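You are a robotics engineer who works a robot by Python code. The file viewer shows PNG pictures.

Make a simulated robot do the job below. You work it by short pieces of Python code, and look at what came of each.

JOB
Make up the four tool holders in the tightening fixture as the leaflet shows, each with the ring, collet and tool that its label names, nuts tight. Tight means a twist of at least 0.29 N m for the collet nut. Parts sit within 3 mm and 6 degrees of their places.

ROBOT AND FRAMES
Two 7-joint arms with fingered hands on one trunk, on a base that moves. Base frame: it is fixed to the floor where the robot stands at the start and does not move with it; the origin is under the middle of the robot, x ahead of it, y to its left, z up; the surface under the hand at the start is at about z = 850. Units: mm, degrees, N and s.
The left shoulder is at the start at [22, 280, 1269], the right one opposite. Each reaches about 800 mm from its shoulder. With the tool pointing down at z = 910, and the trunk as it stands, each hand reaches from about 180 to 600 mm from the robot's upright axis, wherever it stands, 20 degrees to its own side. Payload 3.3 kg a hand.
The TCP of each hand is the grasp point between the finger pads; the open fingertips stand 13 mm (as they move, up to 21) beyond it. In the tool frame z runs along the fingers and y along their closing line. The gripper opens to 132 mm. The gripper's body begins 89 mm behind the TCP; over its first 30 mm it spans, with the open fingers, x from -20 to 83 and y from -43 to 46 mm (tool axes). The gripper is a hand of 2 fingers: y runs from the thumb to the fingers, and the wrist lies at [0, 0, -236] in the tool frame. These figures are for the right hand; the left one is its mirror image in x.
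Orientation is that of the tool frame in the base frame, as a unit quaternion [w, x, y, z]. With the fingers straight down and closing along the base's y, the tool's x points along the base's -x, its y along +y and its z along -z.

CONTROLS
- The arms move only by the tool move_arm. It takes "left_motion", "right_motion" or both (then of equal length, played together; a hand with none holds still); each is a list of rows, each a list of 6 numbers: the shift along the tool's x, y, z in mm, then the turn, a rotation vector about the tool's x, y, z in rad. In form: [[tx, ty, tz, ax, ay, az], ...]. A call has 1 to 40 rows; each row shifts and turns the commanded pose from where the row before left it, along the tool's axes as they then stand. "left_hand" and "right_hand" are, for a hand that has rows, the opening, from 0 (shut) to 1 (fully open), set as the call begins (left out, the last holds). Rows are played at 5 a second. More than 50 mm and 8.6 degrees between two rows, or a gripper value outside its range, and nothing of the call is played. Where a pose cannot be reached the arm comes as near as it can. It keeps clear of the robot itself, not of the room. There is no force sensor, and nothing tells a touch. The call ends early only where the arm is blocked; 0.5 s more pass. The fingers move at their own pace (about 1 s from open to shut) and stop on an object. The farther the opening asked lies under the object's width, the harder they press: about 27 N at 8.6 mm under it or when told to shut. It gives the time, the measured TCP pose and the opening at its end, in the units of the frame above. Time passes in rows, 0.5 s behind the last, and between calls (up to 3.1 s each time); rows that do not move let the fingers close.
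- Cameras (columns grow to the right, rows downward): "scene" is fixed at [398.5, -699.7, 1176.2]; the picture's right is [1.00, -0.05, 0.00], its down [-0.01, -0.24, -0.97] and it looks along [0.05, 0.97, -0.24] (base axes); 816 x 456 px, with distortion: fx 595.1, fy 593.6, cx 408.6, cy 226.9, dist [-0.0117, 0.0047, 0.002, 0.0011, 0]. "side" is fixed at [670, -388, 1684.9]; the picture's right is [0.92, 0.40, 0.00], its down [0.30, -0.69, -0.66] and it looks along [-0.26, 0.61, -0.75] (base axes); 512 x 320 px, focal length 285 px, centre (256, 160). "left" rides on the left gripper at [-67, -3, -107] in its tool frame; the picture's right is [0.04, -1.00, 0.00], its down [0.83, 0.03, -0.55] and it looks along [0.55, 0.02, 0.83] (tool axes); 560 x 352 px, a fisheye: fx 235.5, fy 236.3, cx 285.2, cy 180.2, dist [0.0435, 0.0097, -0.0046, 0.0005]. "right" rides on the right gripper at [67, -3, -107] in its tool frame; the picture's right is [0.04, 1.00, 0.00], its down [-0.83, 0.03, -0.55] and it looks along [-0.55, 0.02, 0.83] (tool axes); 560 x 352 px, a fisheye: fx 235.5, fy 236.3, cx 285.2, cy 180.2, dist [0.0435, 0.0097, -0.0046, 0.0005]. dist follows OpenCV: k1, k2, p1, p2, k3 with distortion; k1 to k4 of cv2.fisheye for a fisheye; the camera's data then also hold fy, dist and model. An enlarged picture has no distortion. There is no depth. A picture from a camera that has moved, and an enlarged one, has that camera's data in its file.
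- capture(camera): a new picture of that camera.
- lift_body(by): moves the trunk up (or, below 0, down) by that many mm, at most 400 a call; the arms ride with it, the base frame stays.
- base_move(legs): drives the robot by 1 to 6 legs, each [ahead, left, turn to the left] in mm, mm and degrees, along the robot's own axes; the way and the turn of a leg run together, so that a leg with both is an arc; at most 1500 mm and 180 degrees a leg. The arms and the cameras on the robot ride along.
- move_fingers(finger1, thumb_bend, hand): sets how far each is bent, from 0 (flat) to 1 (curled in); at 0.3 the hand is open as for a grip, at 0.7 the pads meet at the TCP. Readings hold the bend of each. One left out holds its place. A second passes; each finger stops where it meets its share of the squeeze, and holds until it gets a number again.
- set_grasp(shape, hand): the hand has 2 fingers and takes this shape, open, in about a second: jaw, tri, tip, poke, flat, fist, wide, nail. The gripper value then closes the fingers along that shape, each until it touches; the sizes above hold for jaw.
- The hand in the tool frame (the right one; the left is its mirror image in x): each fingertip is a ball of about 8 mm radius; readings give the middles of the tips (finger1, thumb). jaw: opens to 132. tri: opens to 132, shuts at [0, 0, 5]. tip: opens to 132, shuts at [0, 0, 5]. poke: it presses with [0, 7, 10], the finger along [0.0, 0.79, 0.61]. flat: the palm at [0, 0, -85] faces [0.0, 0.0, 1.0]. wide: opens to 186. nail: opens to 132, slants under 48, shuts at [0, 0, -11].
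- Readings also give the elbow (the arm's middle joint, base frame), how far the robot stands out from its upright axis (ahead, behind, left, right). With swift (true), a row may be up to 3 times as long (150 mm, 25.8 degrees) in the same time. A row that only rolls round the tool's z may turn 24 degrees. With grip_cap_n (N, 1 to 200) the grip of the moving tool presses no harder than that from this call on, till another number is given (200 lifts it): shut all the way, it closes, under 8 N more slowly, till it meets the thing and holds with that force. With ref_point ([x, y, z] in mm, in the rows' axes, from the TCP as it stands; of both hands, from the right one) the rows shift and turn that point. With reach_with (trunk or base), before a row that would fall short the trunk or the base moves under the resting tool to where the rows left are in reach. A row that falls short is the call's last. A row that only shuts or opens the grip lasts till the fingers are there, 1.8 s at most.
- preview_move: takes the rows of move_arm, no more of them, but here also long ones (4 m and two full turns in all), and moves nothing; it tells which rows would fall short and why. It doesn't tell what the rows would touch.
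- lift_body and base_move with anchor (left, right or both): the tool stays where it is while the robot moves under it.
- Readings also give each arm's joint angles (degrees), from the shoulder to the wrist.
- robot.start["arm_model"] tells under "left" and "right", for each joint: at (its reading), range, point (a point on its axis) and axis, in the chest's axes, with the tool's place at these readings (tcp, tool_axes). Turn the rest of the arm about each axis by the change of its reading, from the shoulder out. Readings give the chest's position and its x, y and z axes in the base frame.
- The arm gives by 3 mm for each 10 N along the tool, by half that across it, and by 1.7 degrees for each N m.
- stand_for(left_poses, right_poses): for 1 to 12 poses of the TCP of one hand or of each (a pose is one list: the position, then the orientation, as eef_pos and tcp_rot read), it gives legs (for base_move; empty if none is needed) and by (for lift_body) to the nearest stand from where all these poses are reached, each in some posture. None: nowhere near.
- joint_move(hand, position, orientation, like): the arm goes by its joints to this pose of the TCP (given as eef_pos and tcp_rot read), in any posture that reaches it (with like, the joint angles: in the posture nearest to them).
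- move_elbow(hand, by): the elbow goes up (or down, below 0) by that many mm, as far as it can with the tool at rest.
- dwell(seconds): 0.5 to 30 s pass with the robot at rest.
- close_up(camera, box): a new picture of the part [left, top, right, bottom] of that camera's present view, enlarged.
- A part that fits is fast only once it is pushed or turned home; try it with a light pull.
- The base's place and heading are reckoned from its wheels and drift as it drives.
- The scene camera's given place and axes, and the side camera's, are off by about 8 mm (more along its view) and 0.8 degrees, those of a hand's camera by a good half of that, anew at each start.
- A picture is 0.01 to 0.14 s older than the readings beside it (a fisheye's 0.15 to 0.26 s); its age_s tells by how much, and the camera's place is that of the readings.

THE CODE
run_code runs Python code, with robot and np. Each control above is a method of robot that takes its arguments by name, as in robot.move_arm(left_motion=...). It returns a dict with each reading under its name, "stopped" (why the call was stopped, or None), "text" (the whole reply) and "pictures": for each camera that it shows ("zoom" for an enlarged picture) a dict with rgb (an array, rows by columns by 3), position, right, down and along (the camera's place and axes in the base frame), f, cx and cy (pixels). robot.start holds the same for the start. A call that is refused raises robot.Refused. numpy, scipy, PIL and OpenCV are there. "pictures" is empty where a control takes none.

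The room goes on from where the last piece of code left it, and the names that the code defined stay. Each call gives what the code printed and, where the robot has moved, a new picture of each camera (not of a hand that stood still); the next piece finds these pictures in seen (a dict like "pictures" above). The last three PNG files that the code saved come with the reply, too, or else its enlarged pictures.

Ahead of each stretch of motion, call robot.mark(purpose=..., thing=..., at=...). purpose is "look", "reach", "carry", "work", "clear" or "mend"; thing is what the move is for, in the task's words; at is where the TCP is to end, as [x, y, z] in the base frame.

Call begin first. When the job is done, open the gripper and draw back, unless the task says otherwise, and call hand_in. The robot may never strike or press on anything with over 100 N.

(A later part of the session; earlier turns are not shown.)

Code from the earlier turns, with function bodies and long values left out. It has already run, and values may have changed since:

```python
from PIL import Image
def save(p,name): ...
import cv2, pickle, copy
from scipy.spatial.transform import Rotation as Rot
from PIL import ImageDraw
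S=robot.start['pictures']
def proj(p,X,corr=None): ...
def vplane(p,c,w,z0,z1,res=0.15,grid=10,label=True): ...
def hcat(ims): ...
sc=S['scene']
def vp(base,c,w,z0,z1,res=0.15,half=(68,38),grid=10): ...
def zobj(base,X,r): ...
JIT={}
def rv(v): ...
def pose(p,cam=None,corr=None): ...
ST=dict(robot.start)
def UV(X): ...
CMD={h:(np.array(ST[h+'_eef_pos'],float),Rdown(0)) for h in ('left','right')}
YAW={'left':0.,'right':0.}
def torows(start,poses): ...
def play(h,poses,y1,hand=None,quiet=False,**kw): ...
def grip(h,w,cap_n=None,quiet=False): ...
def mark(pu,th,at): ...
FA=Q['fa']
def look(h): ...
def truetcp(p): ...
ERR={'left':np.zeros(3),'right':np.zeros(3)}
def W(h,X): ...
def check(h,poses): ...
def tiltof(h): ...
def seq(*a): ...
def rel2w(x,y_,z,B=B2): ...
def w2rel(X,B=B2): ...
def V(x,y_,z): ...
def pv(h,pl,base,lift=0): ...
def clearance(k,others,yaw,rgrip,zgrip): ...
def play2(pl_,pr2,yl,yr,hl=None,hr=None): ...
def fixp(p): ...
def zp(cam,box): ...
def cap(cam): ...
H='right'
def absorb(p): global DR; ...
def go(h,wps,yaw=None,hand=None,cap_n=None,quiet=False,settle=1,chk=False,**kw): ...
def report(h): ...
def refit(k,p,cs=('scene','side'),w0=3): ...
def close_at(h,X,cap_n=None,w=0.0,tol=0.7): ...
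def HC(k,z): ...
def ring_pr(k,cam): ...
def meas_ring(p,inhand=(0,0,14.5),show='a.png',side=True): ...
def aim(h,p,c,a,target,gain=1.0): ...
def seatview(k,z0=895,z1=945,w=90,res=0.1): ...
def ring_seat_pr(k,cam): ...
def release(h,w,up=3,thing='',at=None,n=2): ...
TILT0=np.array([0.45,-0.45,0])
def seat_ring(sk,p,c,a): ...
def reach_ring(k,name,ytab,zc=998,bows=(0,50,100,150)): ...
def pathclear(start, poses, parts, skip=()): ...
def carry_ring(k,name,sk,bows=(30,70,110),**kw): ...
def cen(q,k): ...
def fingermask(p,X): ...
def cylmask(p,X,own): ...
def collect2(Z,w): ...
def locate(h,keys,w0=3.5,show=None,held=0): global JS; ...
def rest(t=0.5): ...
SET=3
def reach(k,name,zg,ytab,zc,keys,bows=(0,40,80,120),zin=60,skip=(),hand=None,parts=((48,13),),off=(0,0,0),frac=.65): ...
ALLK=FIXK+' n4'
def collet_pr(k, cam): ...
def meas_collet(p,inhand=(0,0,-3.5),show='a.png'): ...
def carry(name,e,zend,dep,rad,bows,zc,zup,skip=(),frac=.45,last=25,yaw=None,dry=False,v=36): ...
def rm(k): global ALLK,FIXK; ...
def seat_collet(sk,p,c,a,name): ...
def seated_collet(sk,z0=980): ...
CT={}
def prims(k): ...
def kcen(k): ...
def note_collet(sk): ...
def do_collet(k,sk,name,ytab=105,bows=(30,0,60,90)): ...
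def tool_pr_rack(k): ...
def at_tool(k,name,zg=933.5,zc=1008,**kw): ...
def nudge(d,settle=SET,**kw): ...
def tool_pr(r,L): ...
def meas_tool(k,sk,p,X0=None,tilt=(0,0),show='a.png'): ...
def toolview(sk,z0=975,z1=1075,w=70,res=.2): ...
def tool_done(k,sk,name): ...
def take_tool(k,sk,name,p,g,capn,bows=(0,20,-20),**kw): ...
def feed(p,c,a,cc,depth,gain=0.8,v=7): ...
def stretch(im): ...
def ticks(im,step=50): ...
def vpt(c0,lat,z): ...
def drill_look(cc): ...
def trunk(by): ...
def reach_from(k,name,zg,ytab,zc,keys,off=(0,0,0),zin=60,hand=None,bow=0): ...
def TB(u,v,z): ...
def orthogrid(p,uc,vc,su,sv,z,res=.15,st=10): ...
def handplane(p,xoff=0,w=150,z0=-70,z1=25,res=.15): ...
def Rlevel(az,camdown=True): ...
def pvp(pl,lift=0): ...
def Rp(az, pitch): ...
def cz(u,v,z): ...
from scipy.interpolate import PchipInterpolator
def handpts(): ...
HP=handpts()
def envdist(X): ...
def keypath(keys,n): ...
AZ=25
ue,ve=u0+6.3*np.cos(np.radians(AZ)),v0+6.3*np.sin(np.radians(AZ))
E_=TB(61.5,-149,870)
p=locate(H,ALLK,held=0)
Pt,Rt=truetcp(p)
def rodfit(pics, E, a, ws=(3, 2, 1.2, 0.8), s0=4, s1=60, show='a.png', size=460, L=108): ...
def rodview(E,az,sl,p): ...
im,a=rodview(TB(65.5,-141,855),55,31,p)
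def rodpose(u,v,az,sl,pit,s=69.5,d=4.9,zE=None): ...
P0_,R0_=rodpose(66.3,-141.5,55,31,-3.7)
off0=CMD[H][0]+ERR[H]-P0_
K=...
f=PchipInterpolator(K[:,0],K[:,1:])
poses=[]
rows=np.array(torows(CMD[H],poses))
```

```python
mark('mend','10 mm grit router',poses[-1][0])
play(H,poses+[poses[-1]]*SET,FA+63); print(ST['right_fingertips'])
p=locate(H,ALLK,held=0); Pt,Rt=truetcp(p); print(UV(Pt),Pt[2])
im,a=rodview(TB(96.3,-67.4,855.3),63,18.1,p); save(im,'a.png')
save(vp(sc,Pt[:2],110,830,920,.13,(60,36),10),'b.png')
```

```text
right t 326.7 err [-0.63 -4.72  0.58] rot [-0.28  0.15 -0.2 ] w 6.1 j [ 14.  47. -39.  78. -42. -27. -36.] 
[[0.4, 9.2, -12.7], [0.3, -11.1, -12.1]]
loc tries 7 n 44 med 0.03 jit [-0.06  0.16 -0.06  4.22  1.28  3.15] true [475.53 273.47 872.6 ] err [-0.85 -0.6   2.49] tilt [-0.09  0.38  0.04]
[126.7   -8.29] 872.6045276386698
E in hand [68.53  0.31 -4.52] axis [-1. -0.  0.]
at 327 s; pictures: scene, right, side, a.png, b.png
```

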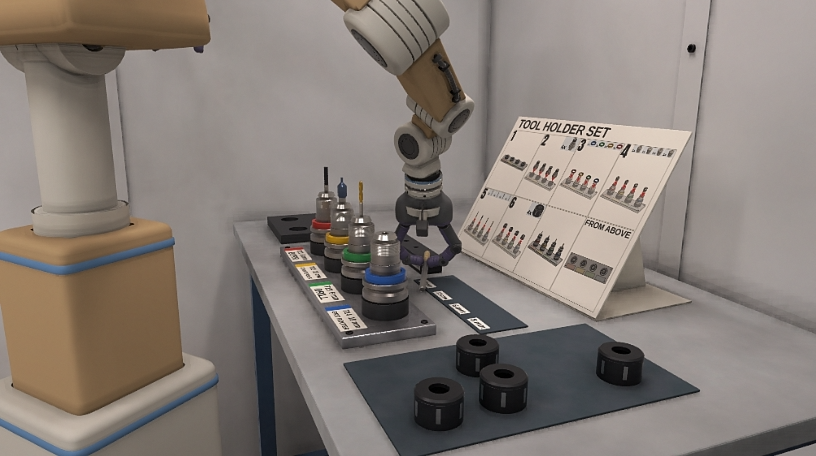

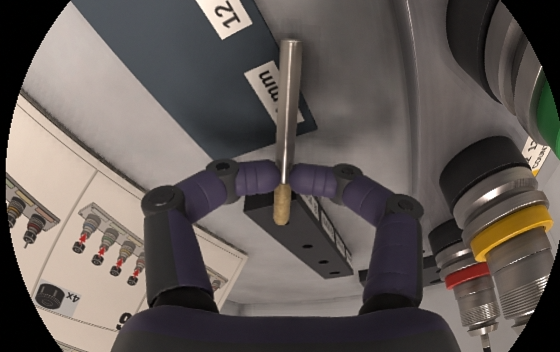

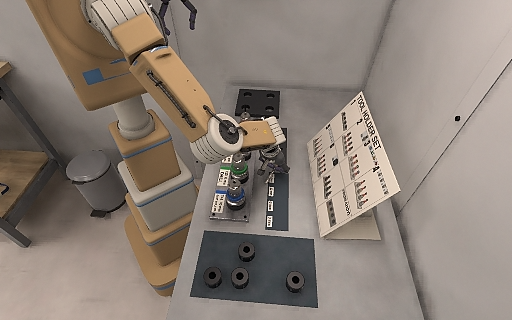

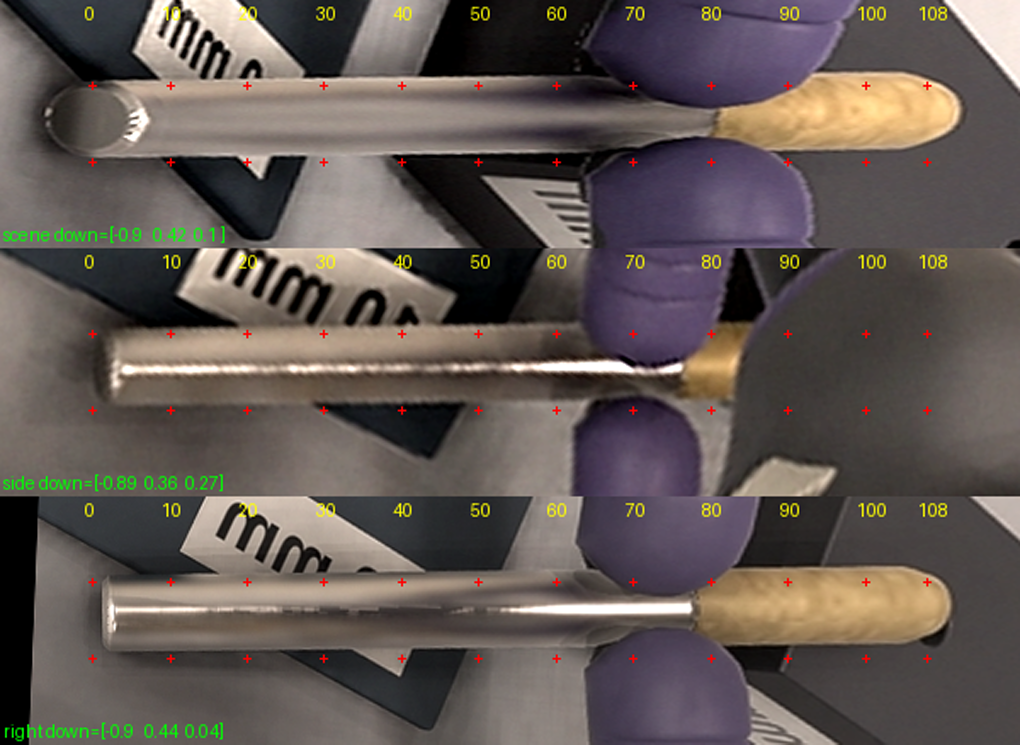

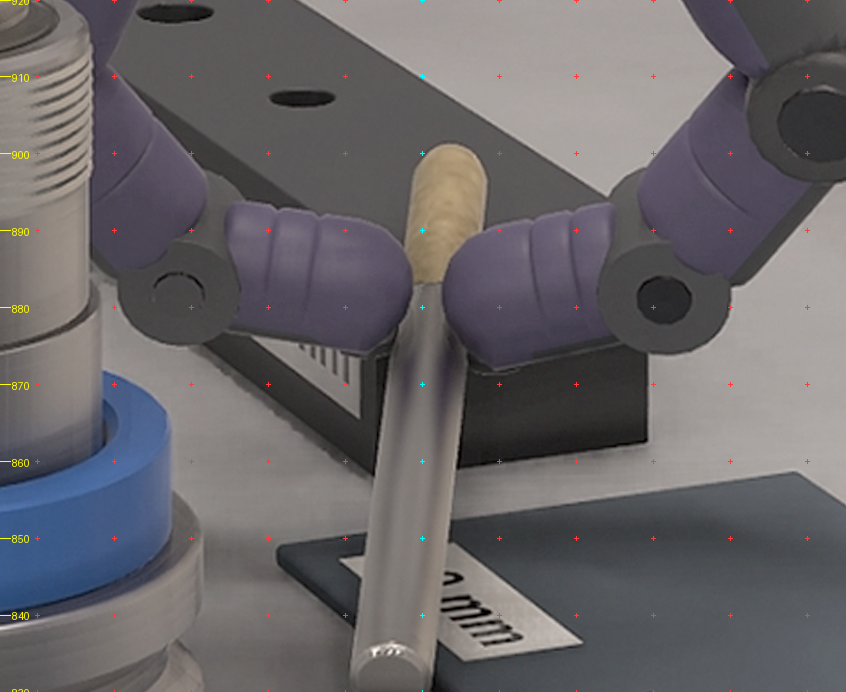

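```python
P,R=CMD[H]; dv=R@np.array([-2.5,0,5.2])
play(H,[(P,R),(P+dv*.1,R),(P+dv*.4,R),(P+dv*.75,R)]+[(P+dv,R)]*4,YAW[H],hand=12.5/132); print(ST['right_fingertips'])
p=locate(H,ALLK,held=0); Pt,Rt=truetcp(p); print(UV(Pt),Pt[2])
im,a=rodview(TB(98,-66.2,855.3),62.7,18.4,p); save(im,'a.png')
save(hcat([vp(sc,Pt[:2],70,830,915,.13,(60,36),10),handplane(p,0,50,-35,15,.08)]),'b.png')
```

```text
right t 328.9 err [-1.51 -4.4  -1.08] rot [-0.27  0.28 -0.01] w 12.3 j [ 14.  45. -39.  76. -41. -27. -37.] 
[[-0.1, 13.6, -10.9], [-0.3, -14.9, -11.2]]
loc tries 7 n 37 med 0.04 jit [-0.01  0.18 -0.13  3.29  0.93  1.94] true [475.   277.85 865.31] err [-1.98 -0.19 -0.67] tilt [-0.07  0.46  0.13]
[127.61  -3.97] 865.305392991141
E in hand [ 68.53  -1.71 -12.22] axis [-1.   -0.01 -0.  ]
at 329 s; pictures: scene, right, side, a.png, b.png
```

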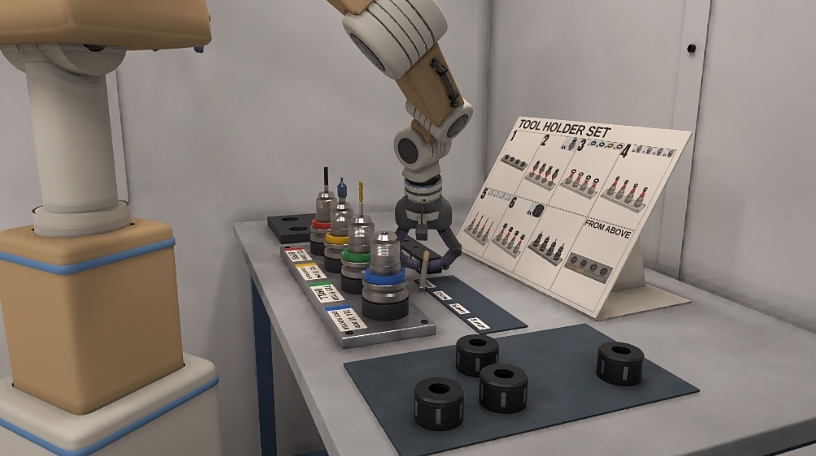

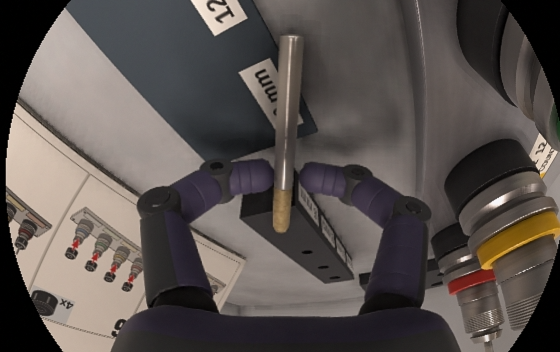

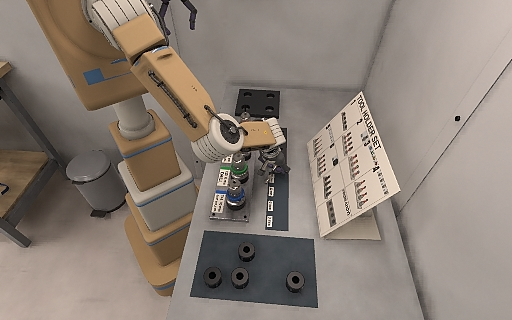

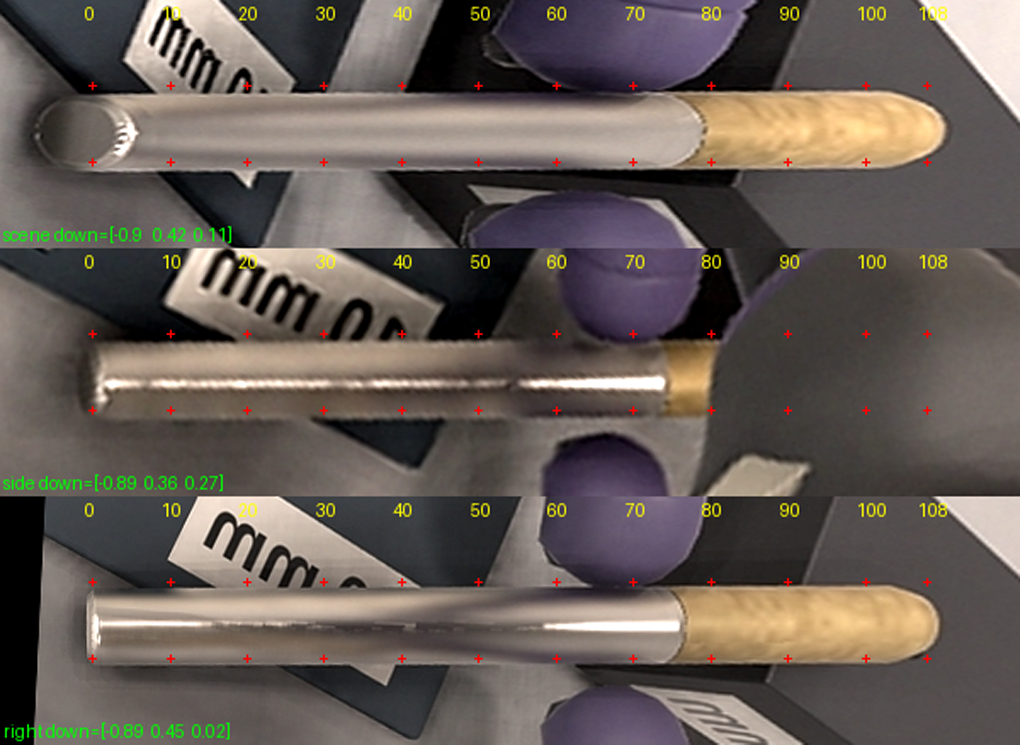

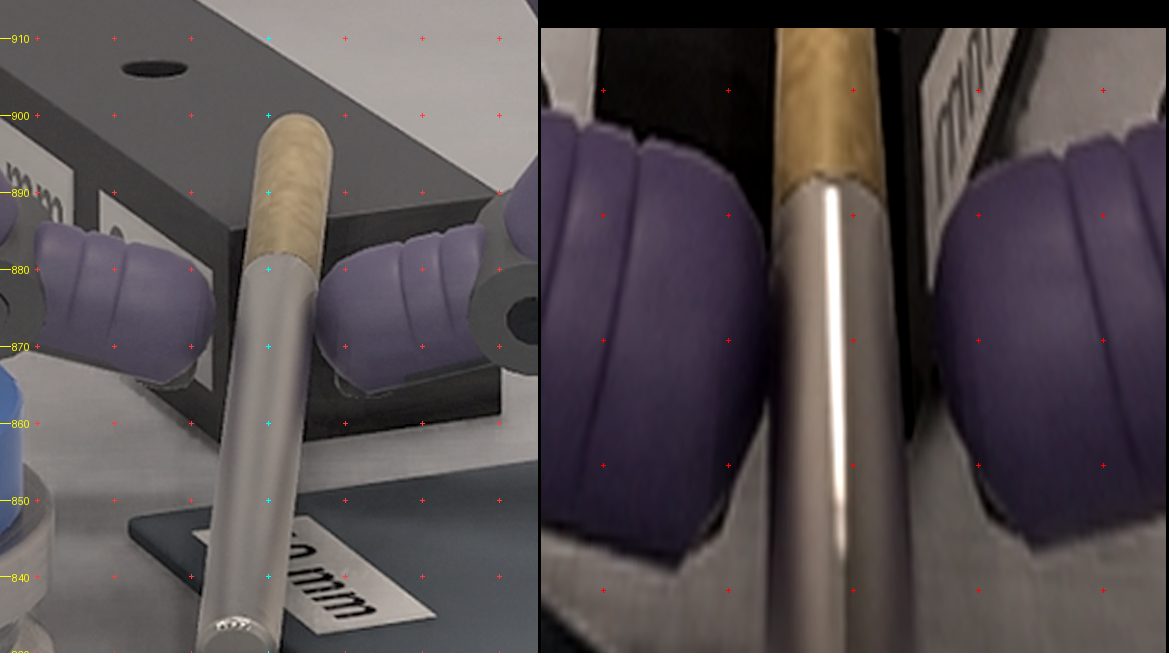

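```python
grip(H,0.0,cap_n=12); print(ST['right_fingertips'],ST['right_bend'])
p=look(H); h0=handplane(p,0,44,-35,15,.09); s0=vp(sc,Pt[:2],50,825,915,.14,(60,36),10)
P,R=CMD[H]
play(H,[(P+[0,0,z],R) for z in (2,5,8,8,8,8)],YAW[H]); print(ST['right_fingertips'],ST['right_bend'])
p=locate(H,ALLK,held=0); Pt1,Rt=truetcp(p); print(UV(Pt1),Pt1[2])
h1=handplane(p,0,44,-35,15,.09); s1_=vp(sc,Pt[:2],50,825,915,.14,(60,36),10)
save(hcat([h0,h1]),'a.png'); save(hcat([s0,s1_]),'b.png')
```

```text
right t 329.9 err [-1.51 -4.4  -1.28] rot [-0.27  0.28 -0.01] w 7.2 j [ 14.  45. -39.  76. -41. -27. -37.] 
[[0.0, 9.6, -12.4], [0.1, -10.3, -12.8]] [0.74, 0.88]
right t 331.2 err [-0.01 -5.41 -1.68] rot [-0.27  0.28 -0.01] w 6.2 j [ 14.  46. -39.  78. -42. -28. -35.] 
[[0.0, 9.6, -12.4], [0.1, -10.3, -12.8]] [0.74, 0.88]
loc tries 7 n 45 med 0.03 jit [-0.04  0.1  -0.08  4.72  1.79  2.14] true [475.68 277.17 874.05] err [-1.3  -0.87  0.07] tilt [-0.07  0.39  0.1 ]
[128.04  -4.84] 874.0503222256395
at 331 s; pictures: scene, right, side, a.png, b.png
```

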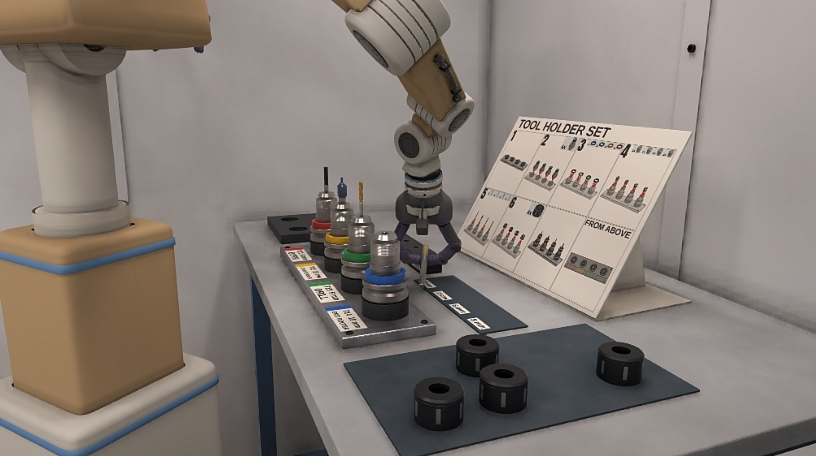

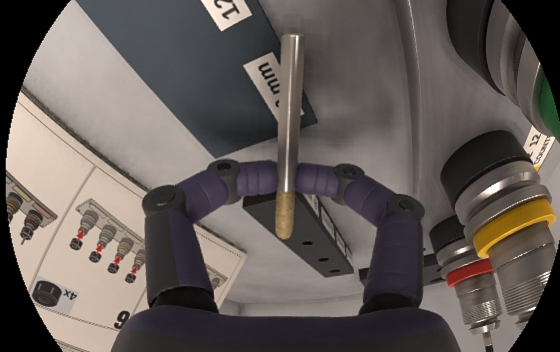

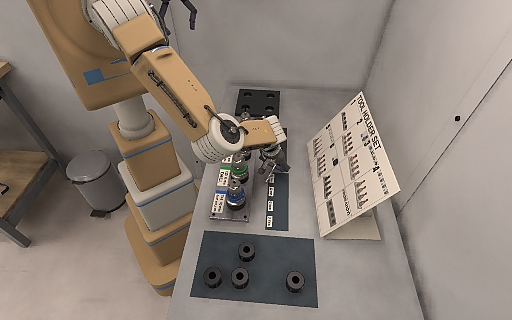

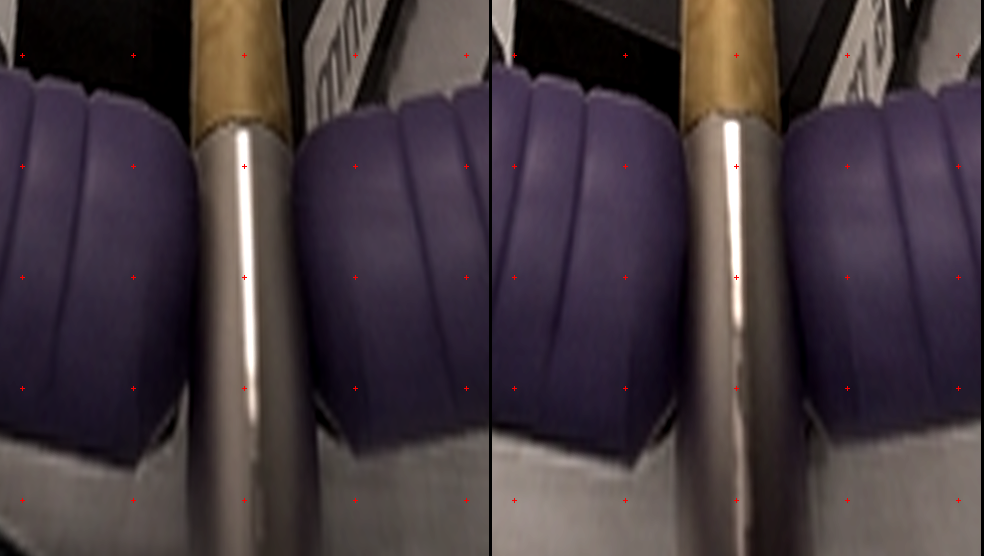

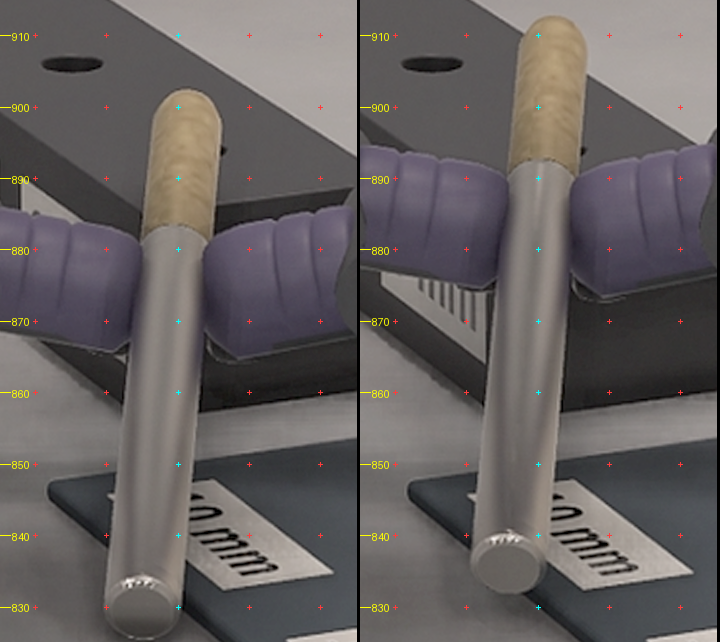

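```python
rest(3.0); print(ST['right_fingertips'],ST['right_width'])
p=locate(H,ALLK,held=0)
h2=handplane(p,0,44,-35,15,.09); s2_=vp(sc,Pt[:2],50,825,915,.14,(60,36),10)
save(hcat([h1,h2]),'a.png'); save(hcat([s1_,s2_]),'b.png')
im,a=rodview(TB(98,-66.2,861.8),62.7,20.6,p); save(im,'c.png')
```

```text
[[0.0, 9.6, -12.4], [0.1, -10.3, -12.8]] 6.2
loc tries 7 n 44 med 0.02 jit [-0.01  0.14 -0.07  4.75  1.87  2.32] true [475.47 277.42 873.95] err [-1.51 -0.62 -0.03] tilt [-0.1   0.43  0.13]
E in hand [ 68.87  -1.19 -10.05] axis [-1.   -0.01 -0.04]
at 334 s; pictures: scene, side, a.png, b.png, c.png
```

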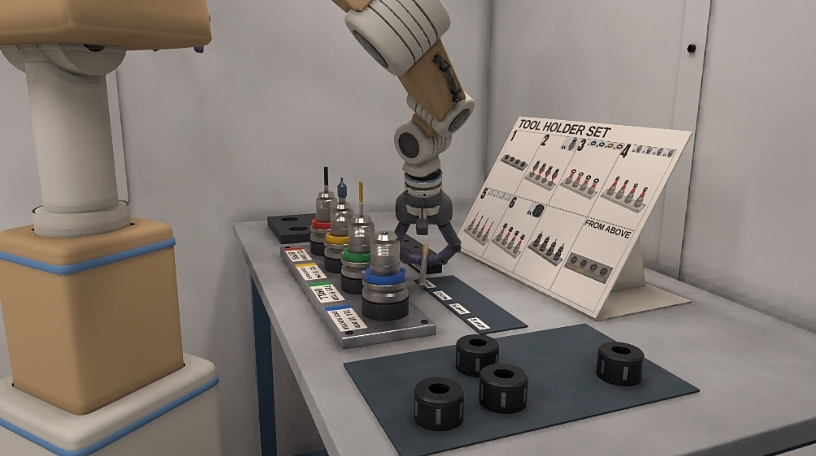

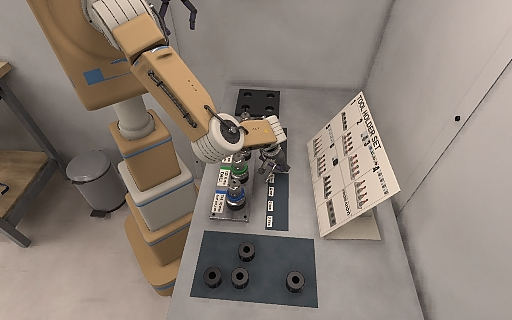

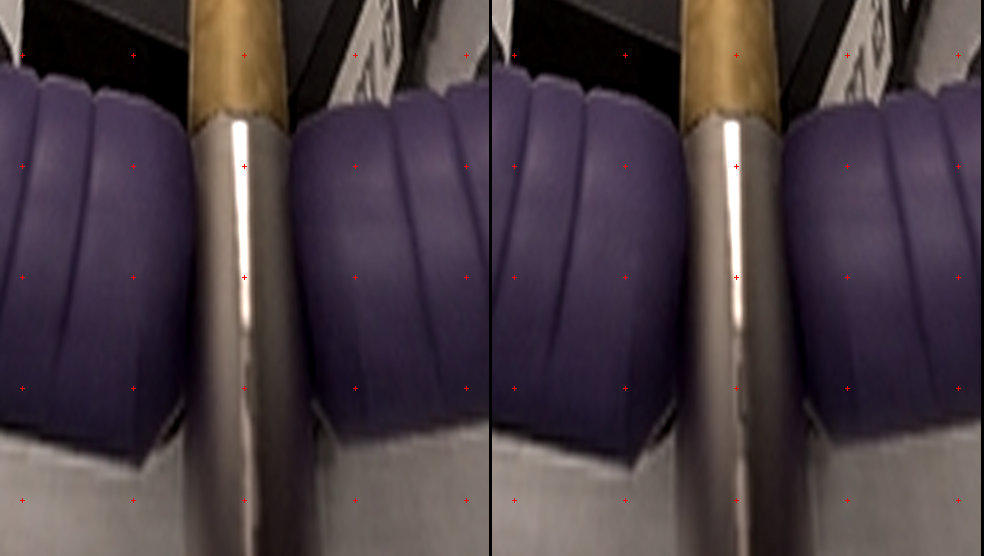

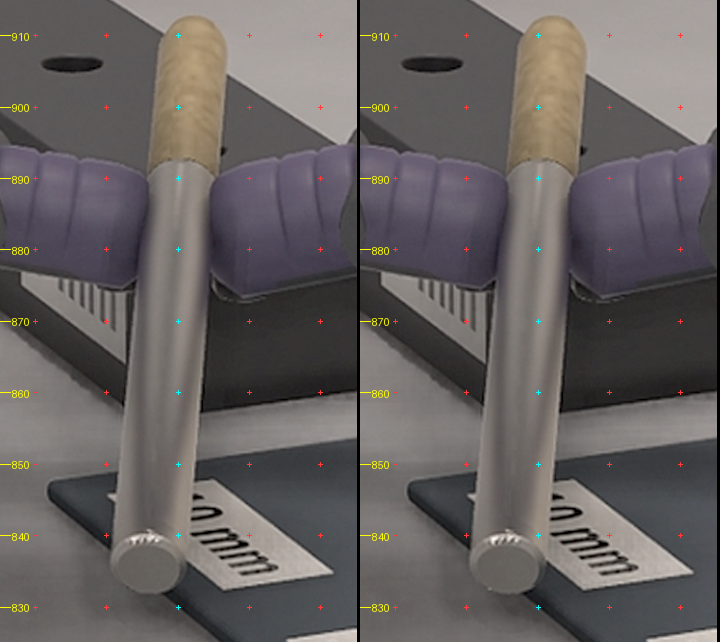

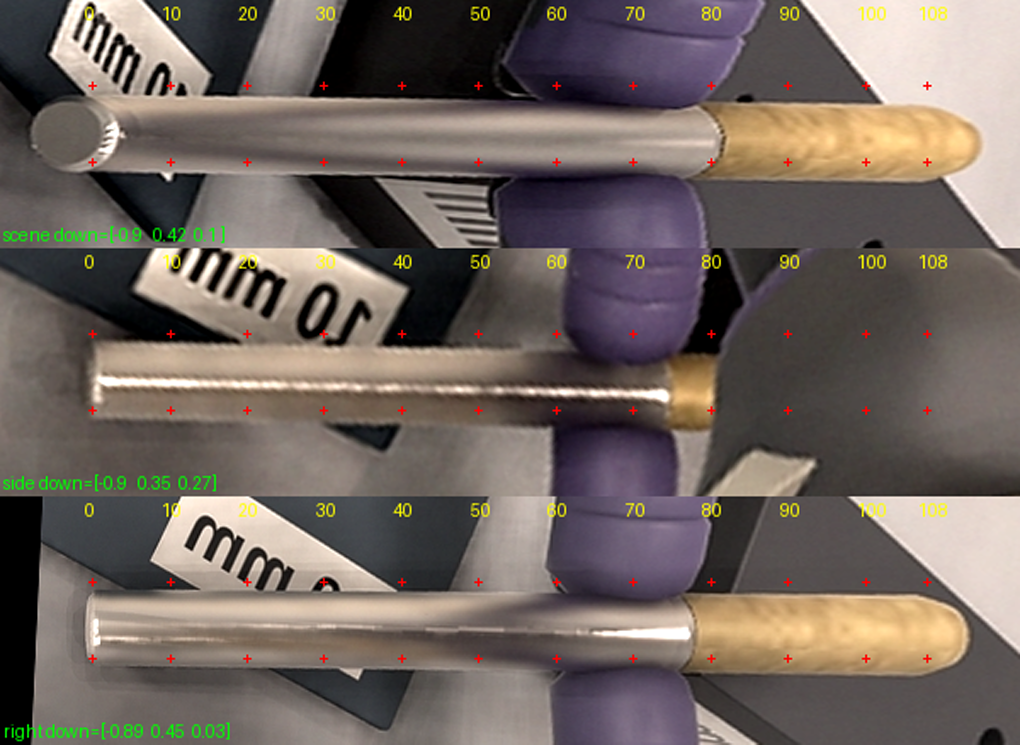

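```python
ERR[H]=np.array([-1.4,-0.6,0.0])
us,vs=UV(CMD[H][0]+ERR[H]); zs_=CMD[H][0][2]+ERR[H][2]
keys=[(0,us,vs,zs_,63,18),(2,us,vs-2,zs_+9,63,21),(6,135,-25,908,64,38),(10,138,-45,930,64,54),(11,138,-47,932,64,55)]
poses=keypath(keys,12)
rows=np.array(torows(CMD[H],poses)); print(np.linalg.norm(rows[:,:3],axis=1).round(1),np.degrees(np.linalg.norm(rows[:,3:],axis=1)).round(1))
RP=np.array([(x,-0.5,-14.2+x*0.084) for x in np.linspace(-39,69,10)])
print([envdist(P+ERR[H]+HP@R.T) for P,R in poses]); print([round((P+R@RP[-1])[2],1) for P,R in poses],[envdist(P+ERR[H]+RP@R.T) for P,R in poses]); print(check(H,poses))
def inhand(p):
    ph=zp(H,[235,15,345,260]); return stretch(ph['rgb'])
i0=inhand(p)
```

```text
[3.9 4.5 5.5 7.2 8.1 8.1 7.3 7.9 7.8 6.7 4.6 2.5] [1.  1.7 2.5 3.8 4.5 4.5 4.  4.4 4.3 3.6 2.1 0.9]
[(9.1, 'block'), (10.4, 'block'), (13.4, 'block'), (19.8, 'block'), (26.5, 'block'), (30.8, 's4f'), (26.3, 's4f'), (20.9, 's4f'), (19.1, 's4f'), (19.4, 's4f'), (19.9, 's4f'), (20.1, 's4f')]
[np.float64(862.7), np.float64(865.1), np.float64(867.2), np.float64(868.6), np.float64(869.7), np.float64(870.9), np.float64(872.3), np.float64(873.8), np.float64(875.5), np.float64(877.3), np.float64(878.8), np.float64(879.9)] [(17.4, 'block'), (22.0, 'block'), (25.4, 'block'), (30.2, 'block'), (36.1, 'block'), (42.2, 'block'), (47.6, 'block'), (53.6, 'block'), (59.7, 'block'), (64.9, 'block'), (68.4, 'block'), (69.0, 'plate')]
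True
at 334 s; pictures: scene, side, 1828_zoom.png
```

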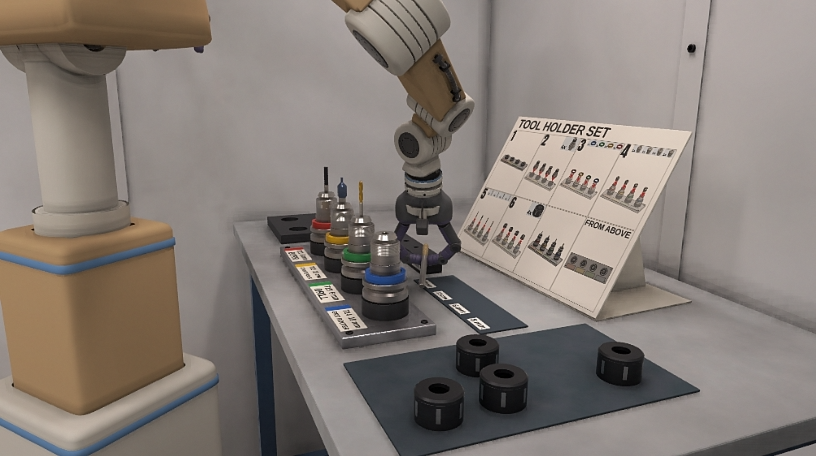

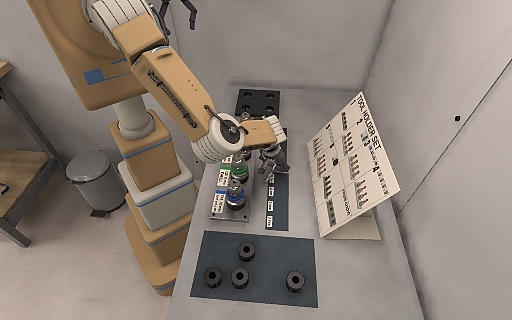

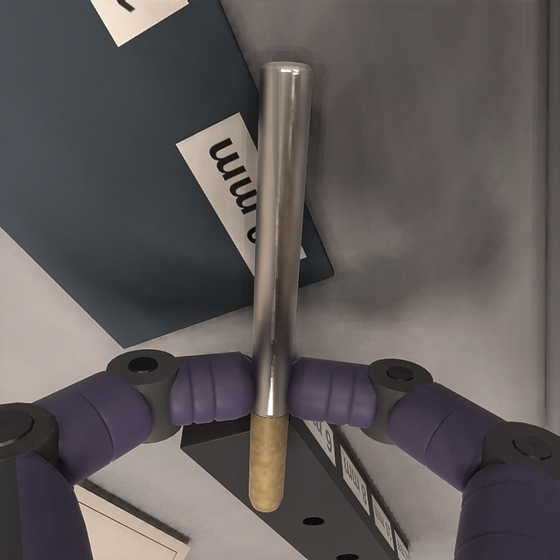

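```python
mark('mend','10 mm grit router',TB(ue,ve,993))
play(H,poses+[poses[-1]]*2,FA+64); print(ST['right_fingertips'])
p=look(H); i1=inhand(p)
save(hcat([i0,i1]),'a.png')
```

```text
right t 337.1 err [-0.78 -5.29 -0.5 ] rot [-0.55  0.25 -0.33] w 5.2 j [-18.  55. -28.  82.   2.  14. -47.] 
[[0.0, 9.6, -12.4], [0.1, -10.3, -12.8]]
at 337 s; pictures: scene, right, side, a.png
```

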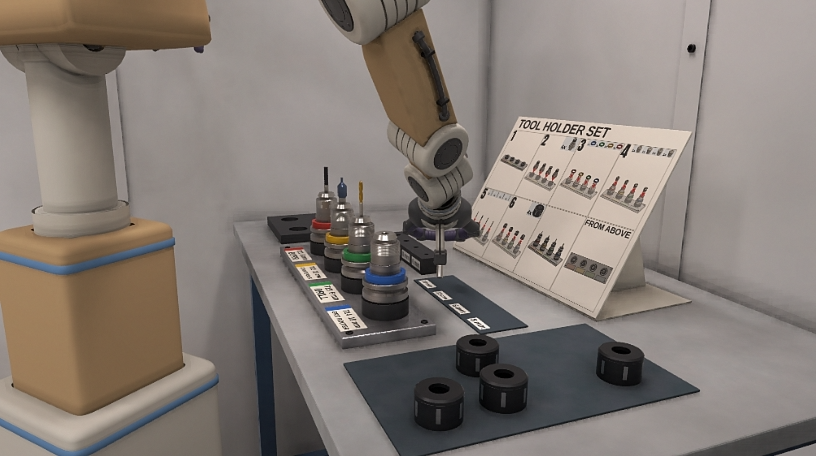

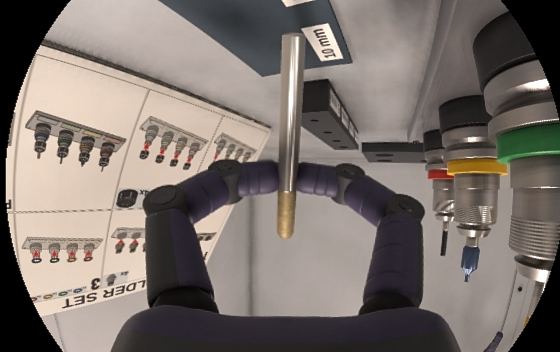

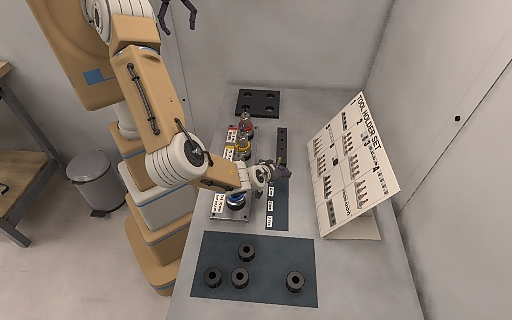

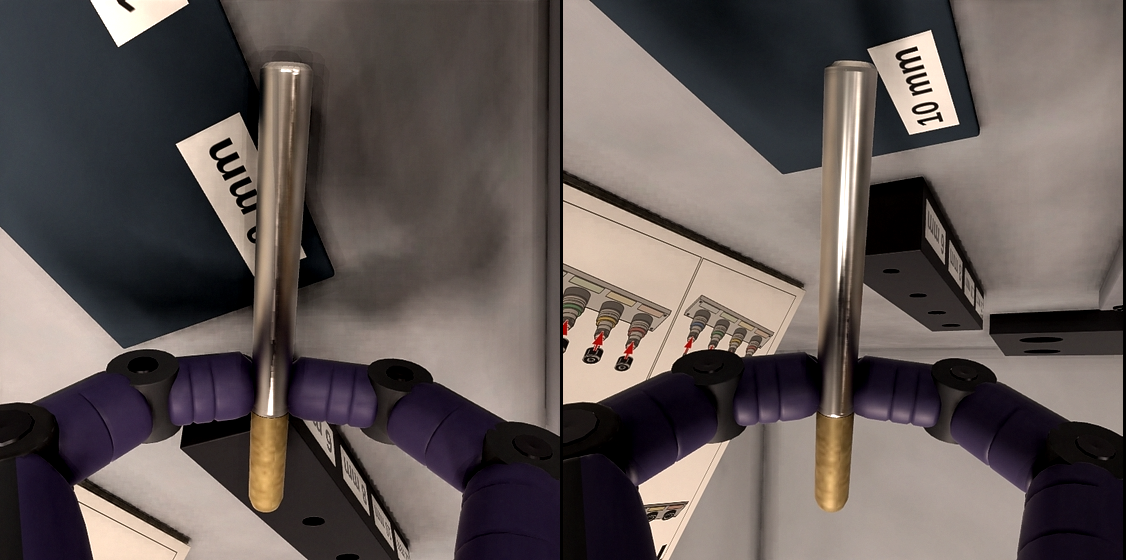

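```python
p=locate(H,ALLK,held=0); h3=handplane(p,0,44,-35,15,.09)
save(hcat([h2,h3]),'a.png')
ERR[H]=np.array([-1.0,0.0,0.0])
us,vs=UV(CMD[H][0]+ERR[H]); zs_=CMD[H][0][2]+ERR[H][2]
PF=85.2; Rf=Rp(AZ,PF); Eh=np.array([69,-0.5,-14.2+69*0.084])
Pf=CT['s4']+[0,0,10]-Rf@Eh; uf,vf=UV(Pf); print(uf,vf,Pf)
keys=[(0,us,vs,zs_,64,55),(3,135,-55,952,63,57),(9,112,-110,1025,52,66),(14,65,-152,1064,37,78),(18,uf+6,vf+1,Pf[2]+5,AZ+1,PF-1),(20,uf,vf,Pf[2],AZ,PF)]
poses=keypath(keys,22)
rows=np.array(torows(CMD[H],poses)); print(np.linalg.norm(rows[:,:3],axis=1).round(1),np.degrees(np.linalg.norm(rows[:,3:],axis=1)).round(1))
print([envdist(P+ERR[H]+HP@R.T) for P,R in poses]); print([envdist(P+ERR[H]+RP@R.T) for P,R in poses]); print(check(H,poses))
Pe,Re=poses[-1]; print(check(H,poses+[(Pe-[0,0,z],Re) for z in (20,40,66)]),envdist(Pe+ERR[H]-[0,0,66]+HP@Re.T))
```

```text
loc tries 7 n 60 med 0.12 jit [ 0.02  0.09 -0.22  4.36 -0.65  3.18] true [498.43 241.32 931.93] err [-1.63  0.27 -0.07] tilt [-0.4   0.03  0.02]
12.496228809018383 -158.88256578392287 [ 415.78   94.16 1058.29]
[ 5.2  6.6  7.8  9.4 12.6 14.8 16.1 16.3 15.5 13.7 14.2 15.5 15.4 14.  11.7 10.4 12.4 12.5 10.4  6.   4.1  3.4] [0.5 0.7 0.8 1.1 1.5 2.  2.3 2.5 2.7 2.7 3.1 3.5 3.8 3.8 3.5 3.2 3.5 3.3 2.6 1.4 0.8 0.4]
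[(19.9, 's4'), (18.7, 's4f'), (21.0, 's4f'), (20.2, 's4f'), (23.7, 's4f'), (22.9, 's4'), (20.5, 's4'), (18.1, 's4'), (15.2, 's4'), (12.1, 's4'), (10.0, 's4'), (15.0, 's4'), (19.0, 's4'), (21.3, 's4'), (22.2, 's4'), (27.6, 's4'), (36.0, 's4'), (42.3, 's4'), (50.0, 's4'), (53.0, 's4'), (56.2, 's4'), (54.0, 's4f')]
[(69.1, 'plate'), (68.0, 'plate'), (66.6, 'plate'), (64.8, 'plate'), (62.2, 'plate'), (58.8, 'plate'), (69.5, 'plate'), (75.9, 's4f'), (68.9, 's4f'), (62.3, 's4f'), (54.9, 's4f'), (54.1, 's4f'), (49.2, 's4'), (40.2, 's4'), (31.4, 's4'), (22.2, 's4'), (17.0, 's4'), (16.3, 's4'), (15.7, 's4'), (15.2, 's4'), (13.1, 's4'), (10.1, 's4')]
True
True (1.5, 's4')
at 337 s; pictures: scene, side, a.png
```

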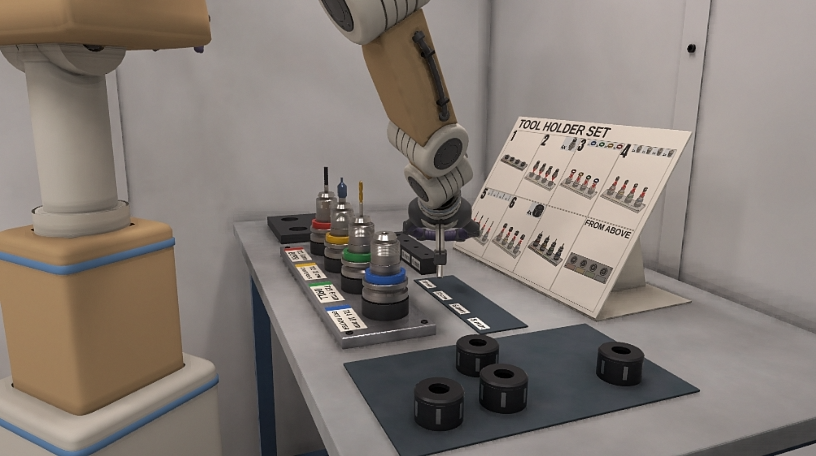

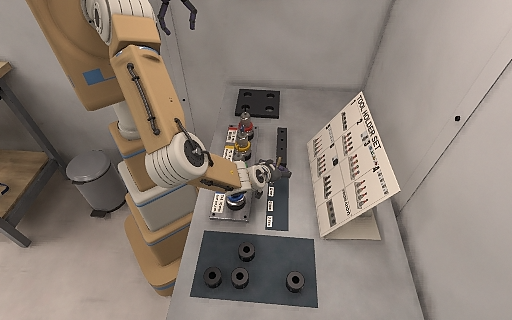

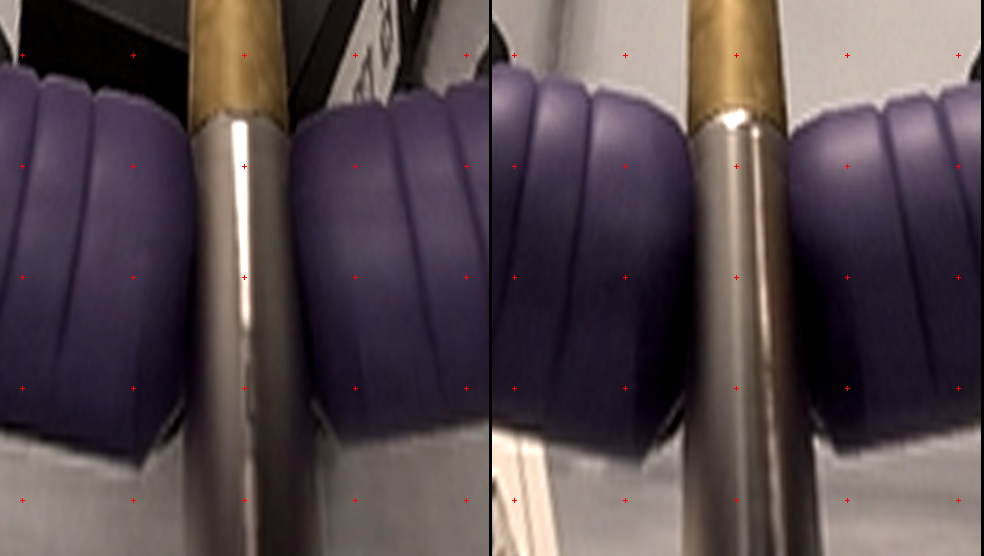

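```python
keys[2]=(9,119,-110,1027,51,66); keys[3]=(14,70,-152,1065,36,78)
poses=keypath(keys,22); print(min(envdist(P+ERR[H]+HP@R.T) for P,R in poses)); assert check(H,poses)
play(H,poses+[poses[-1]]*SET,FA+AZ); print(ST['right_fingertips'])
p=look(H); i2=inhand(p)
save(hcat([i1,i2]),'a.png')
m=proj(sc,CT['s4']+[0,0,55])[0]; ps_=zp('scene',[*(m-[90,50]),*(m+[90,50])])
zd=zobj(S['side'],CT['s4']+[0,0,50],70)
save(hcat([stretch(ps_['rgb']),stretch(zd['rgb'])]),'b.png')
```

```text
(12.3, 's4')
right t 342.2 err [-0.41 -4.87  0.01] rot [-0.43  0.47  0.05] w 5.2 j [-58.  24. -16. 102.  52.  31. -55.] 
[[0.0, 9.6, -12.4], [0.1, -10.3, -12.8]]
at 342 s; pictures: scene, right, side, a.png, b.png
```

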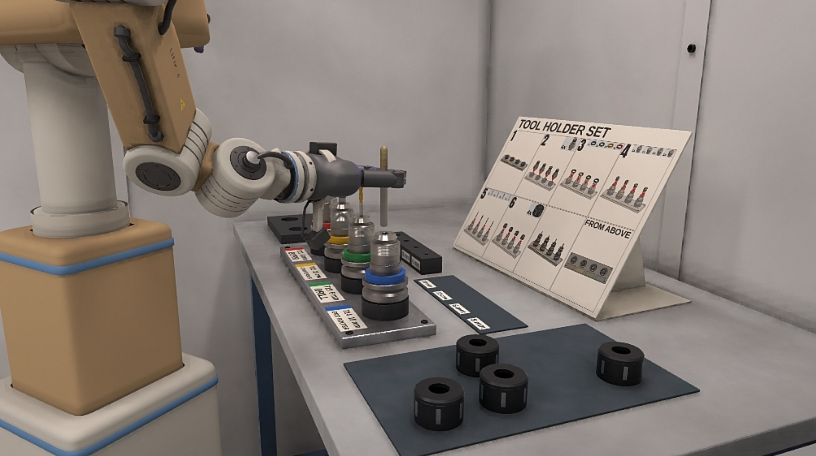

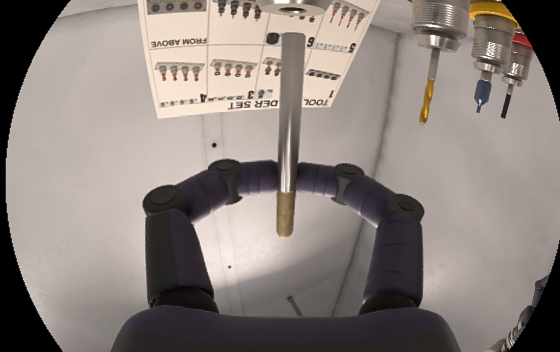

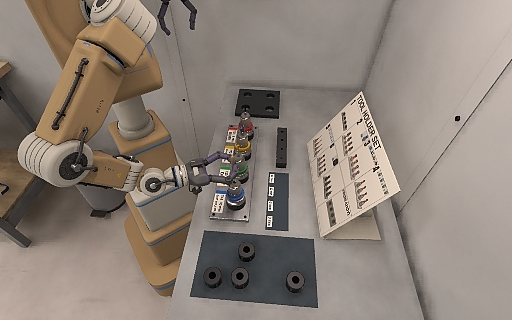

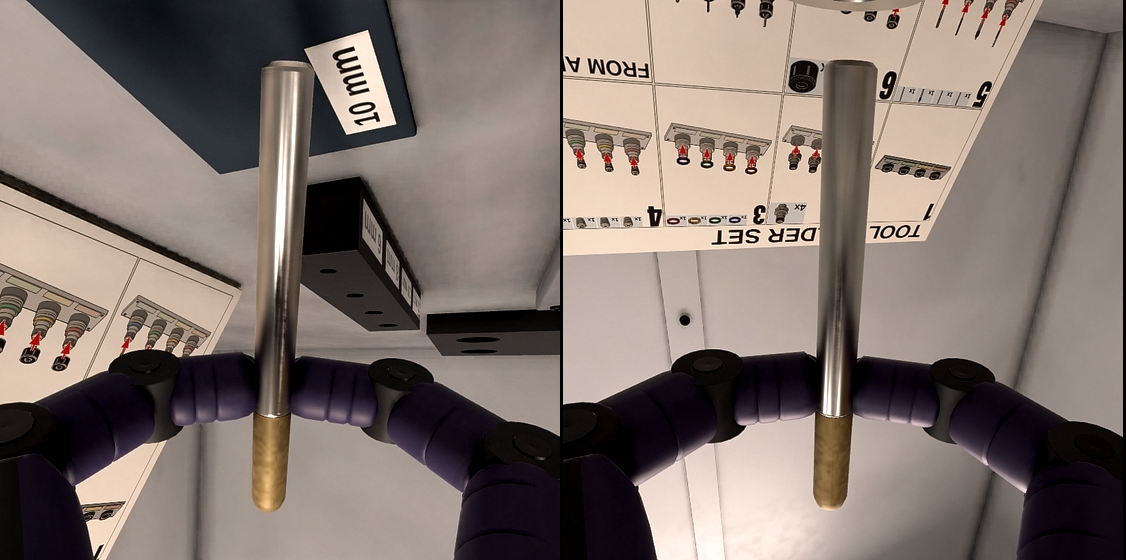

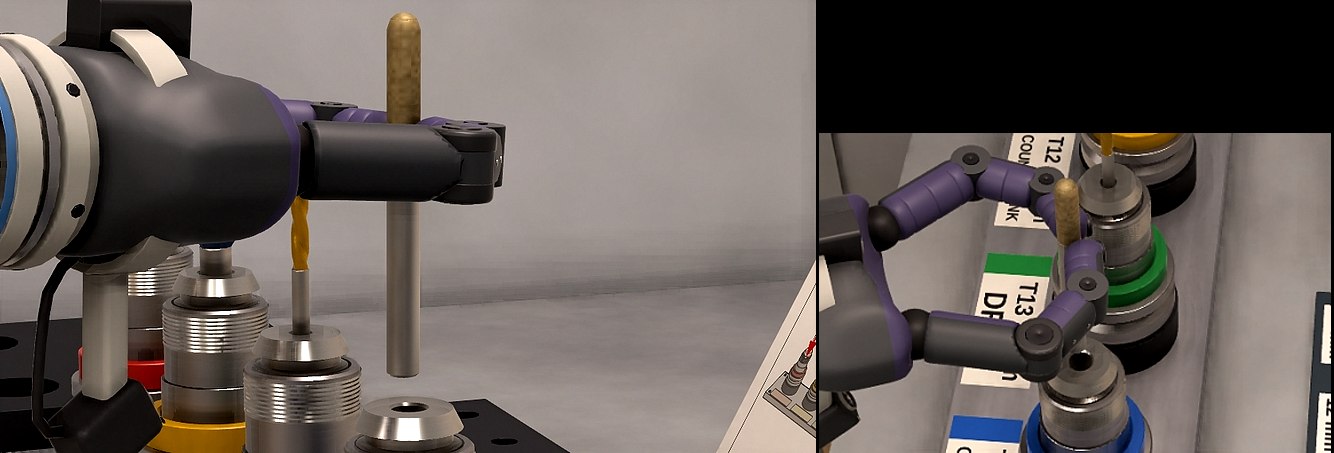

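```python
JIT[p['vid']]=np.array([0,0.1,0,4.3,1.5,2.3])
ph=zp(H,[225,0,365,110]); ph['vid']=p['vid']
ph2=zp(H,[180,0,400,245]); ph2['vid']=p['vid']
o,_=pose(p); print(o, truetcp(p)[0], CMD[H][0])
a1=vplane(ph,CT['s4'],50,965,1020,0.09,5); a2=vp(sc,CT['s4'][:2],50,965,1020,.09,(50,28),5)
save(hcat([a1,a2]),'a.png')
b1=vplane(ph2,CT['s4'],50,965,1105,0.16,10); b2=vp(sc,CT['s4'][:2],50,965,1105,.16,(100,56),10)
save(hcat([b1,b2]),'b.png')
for nm,oo in (('hand',o),('scene',pose(sc)[0])):
    d=CT['s4'][:2]-oo[:2]; d/=np.linalg.norm(d); print(nm,'right=',[d[1],-d[0]])
```

```text
[ 330.29    6.36 1005.43] [ 414.32   92.66 1062.66] [ 416.78   94.16 1058.29]
hand right= [np.float64(0.7164769951180484), np.float64(-0.6976107191454359)]
scene right= [np.float64(0.9999655993730612), np.float64(-0.008294580789547078)]
at 342 s; pictures: a.png, b.png
```

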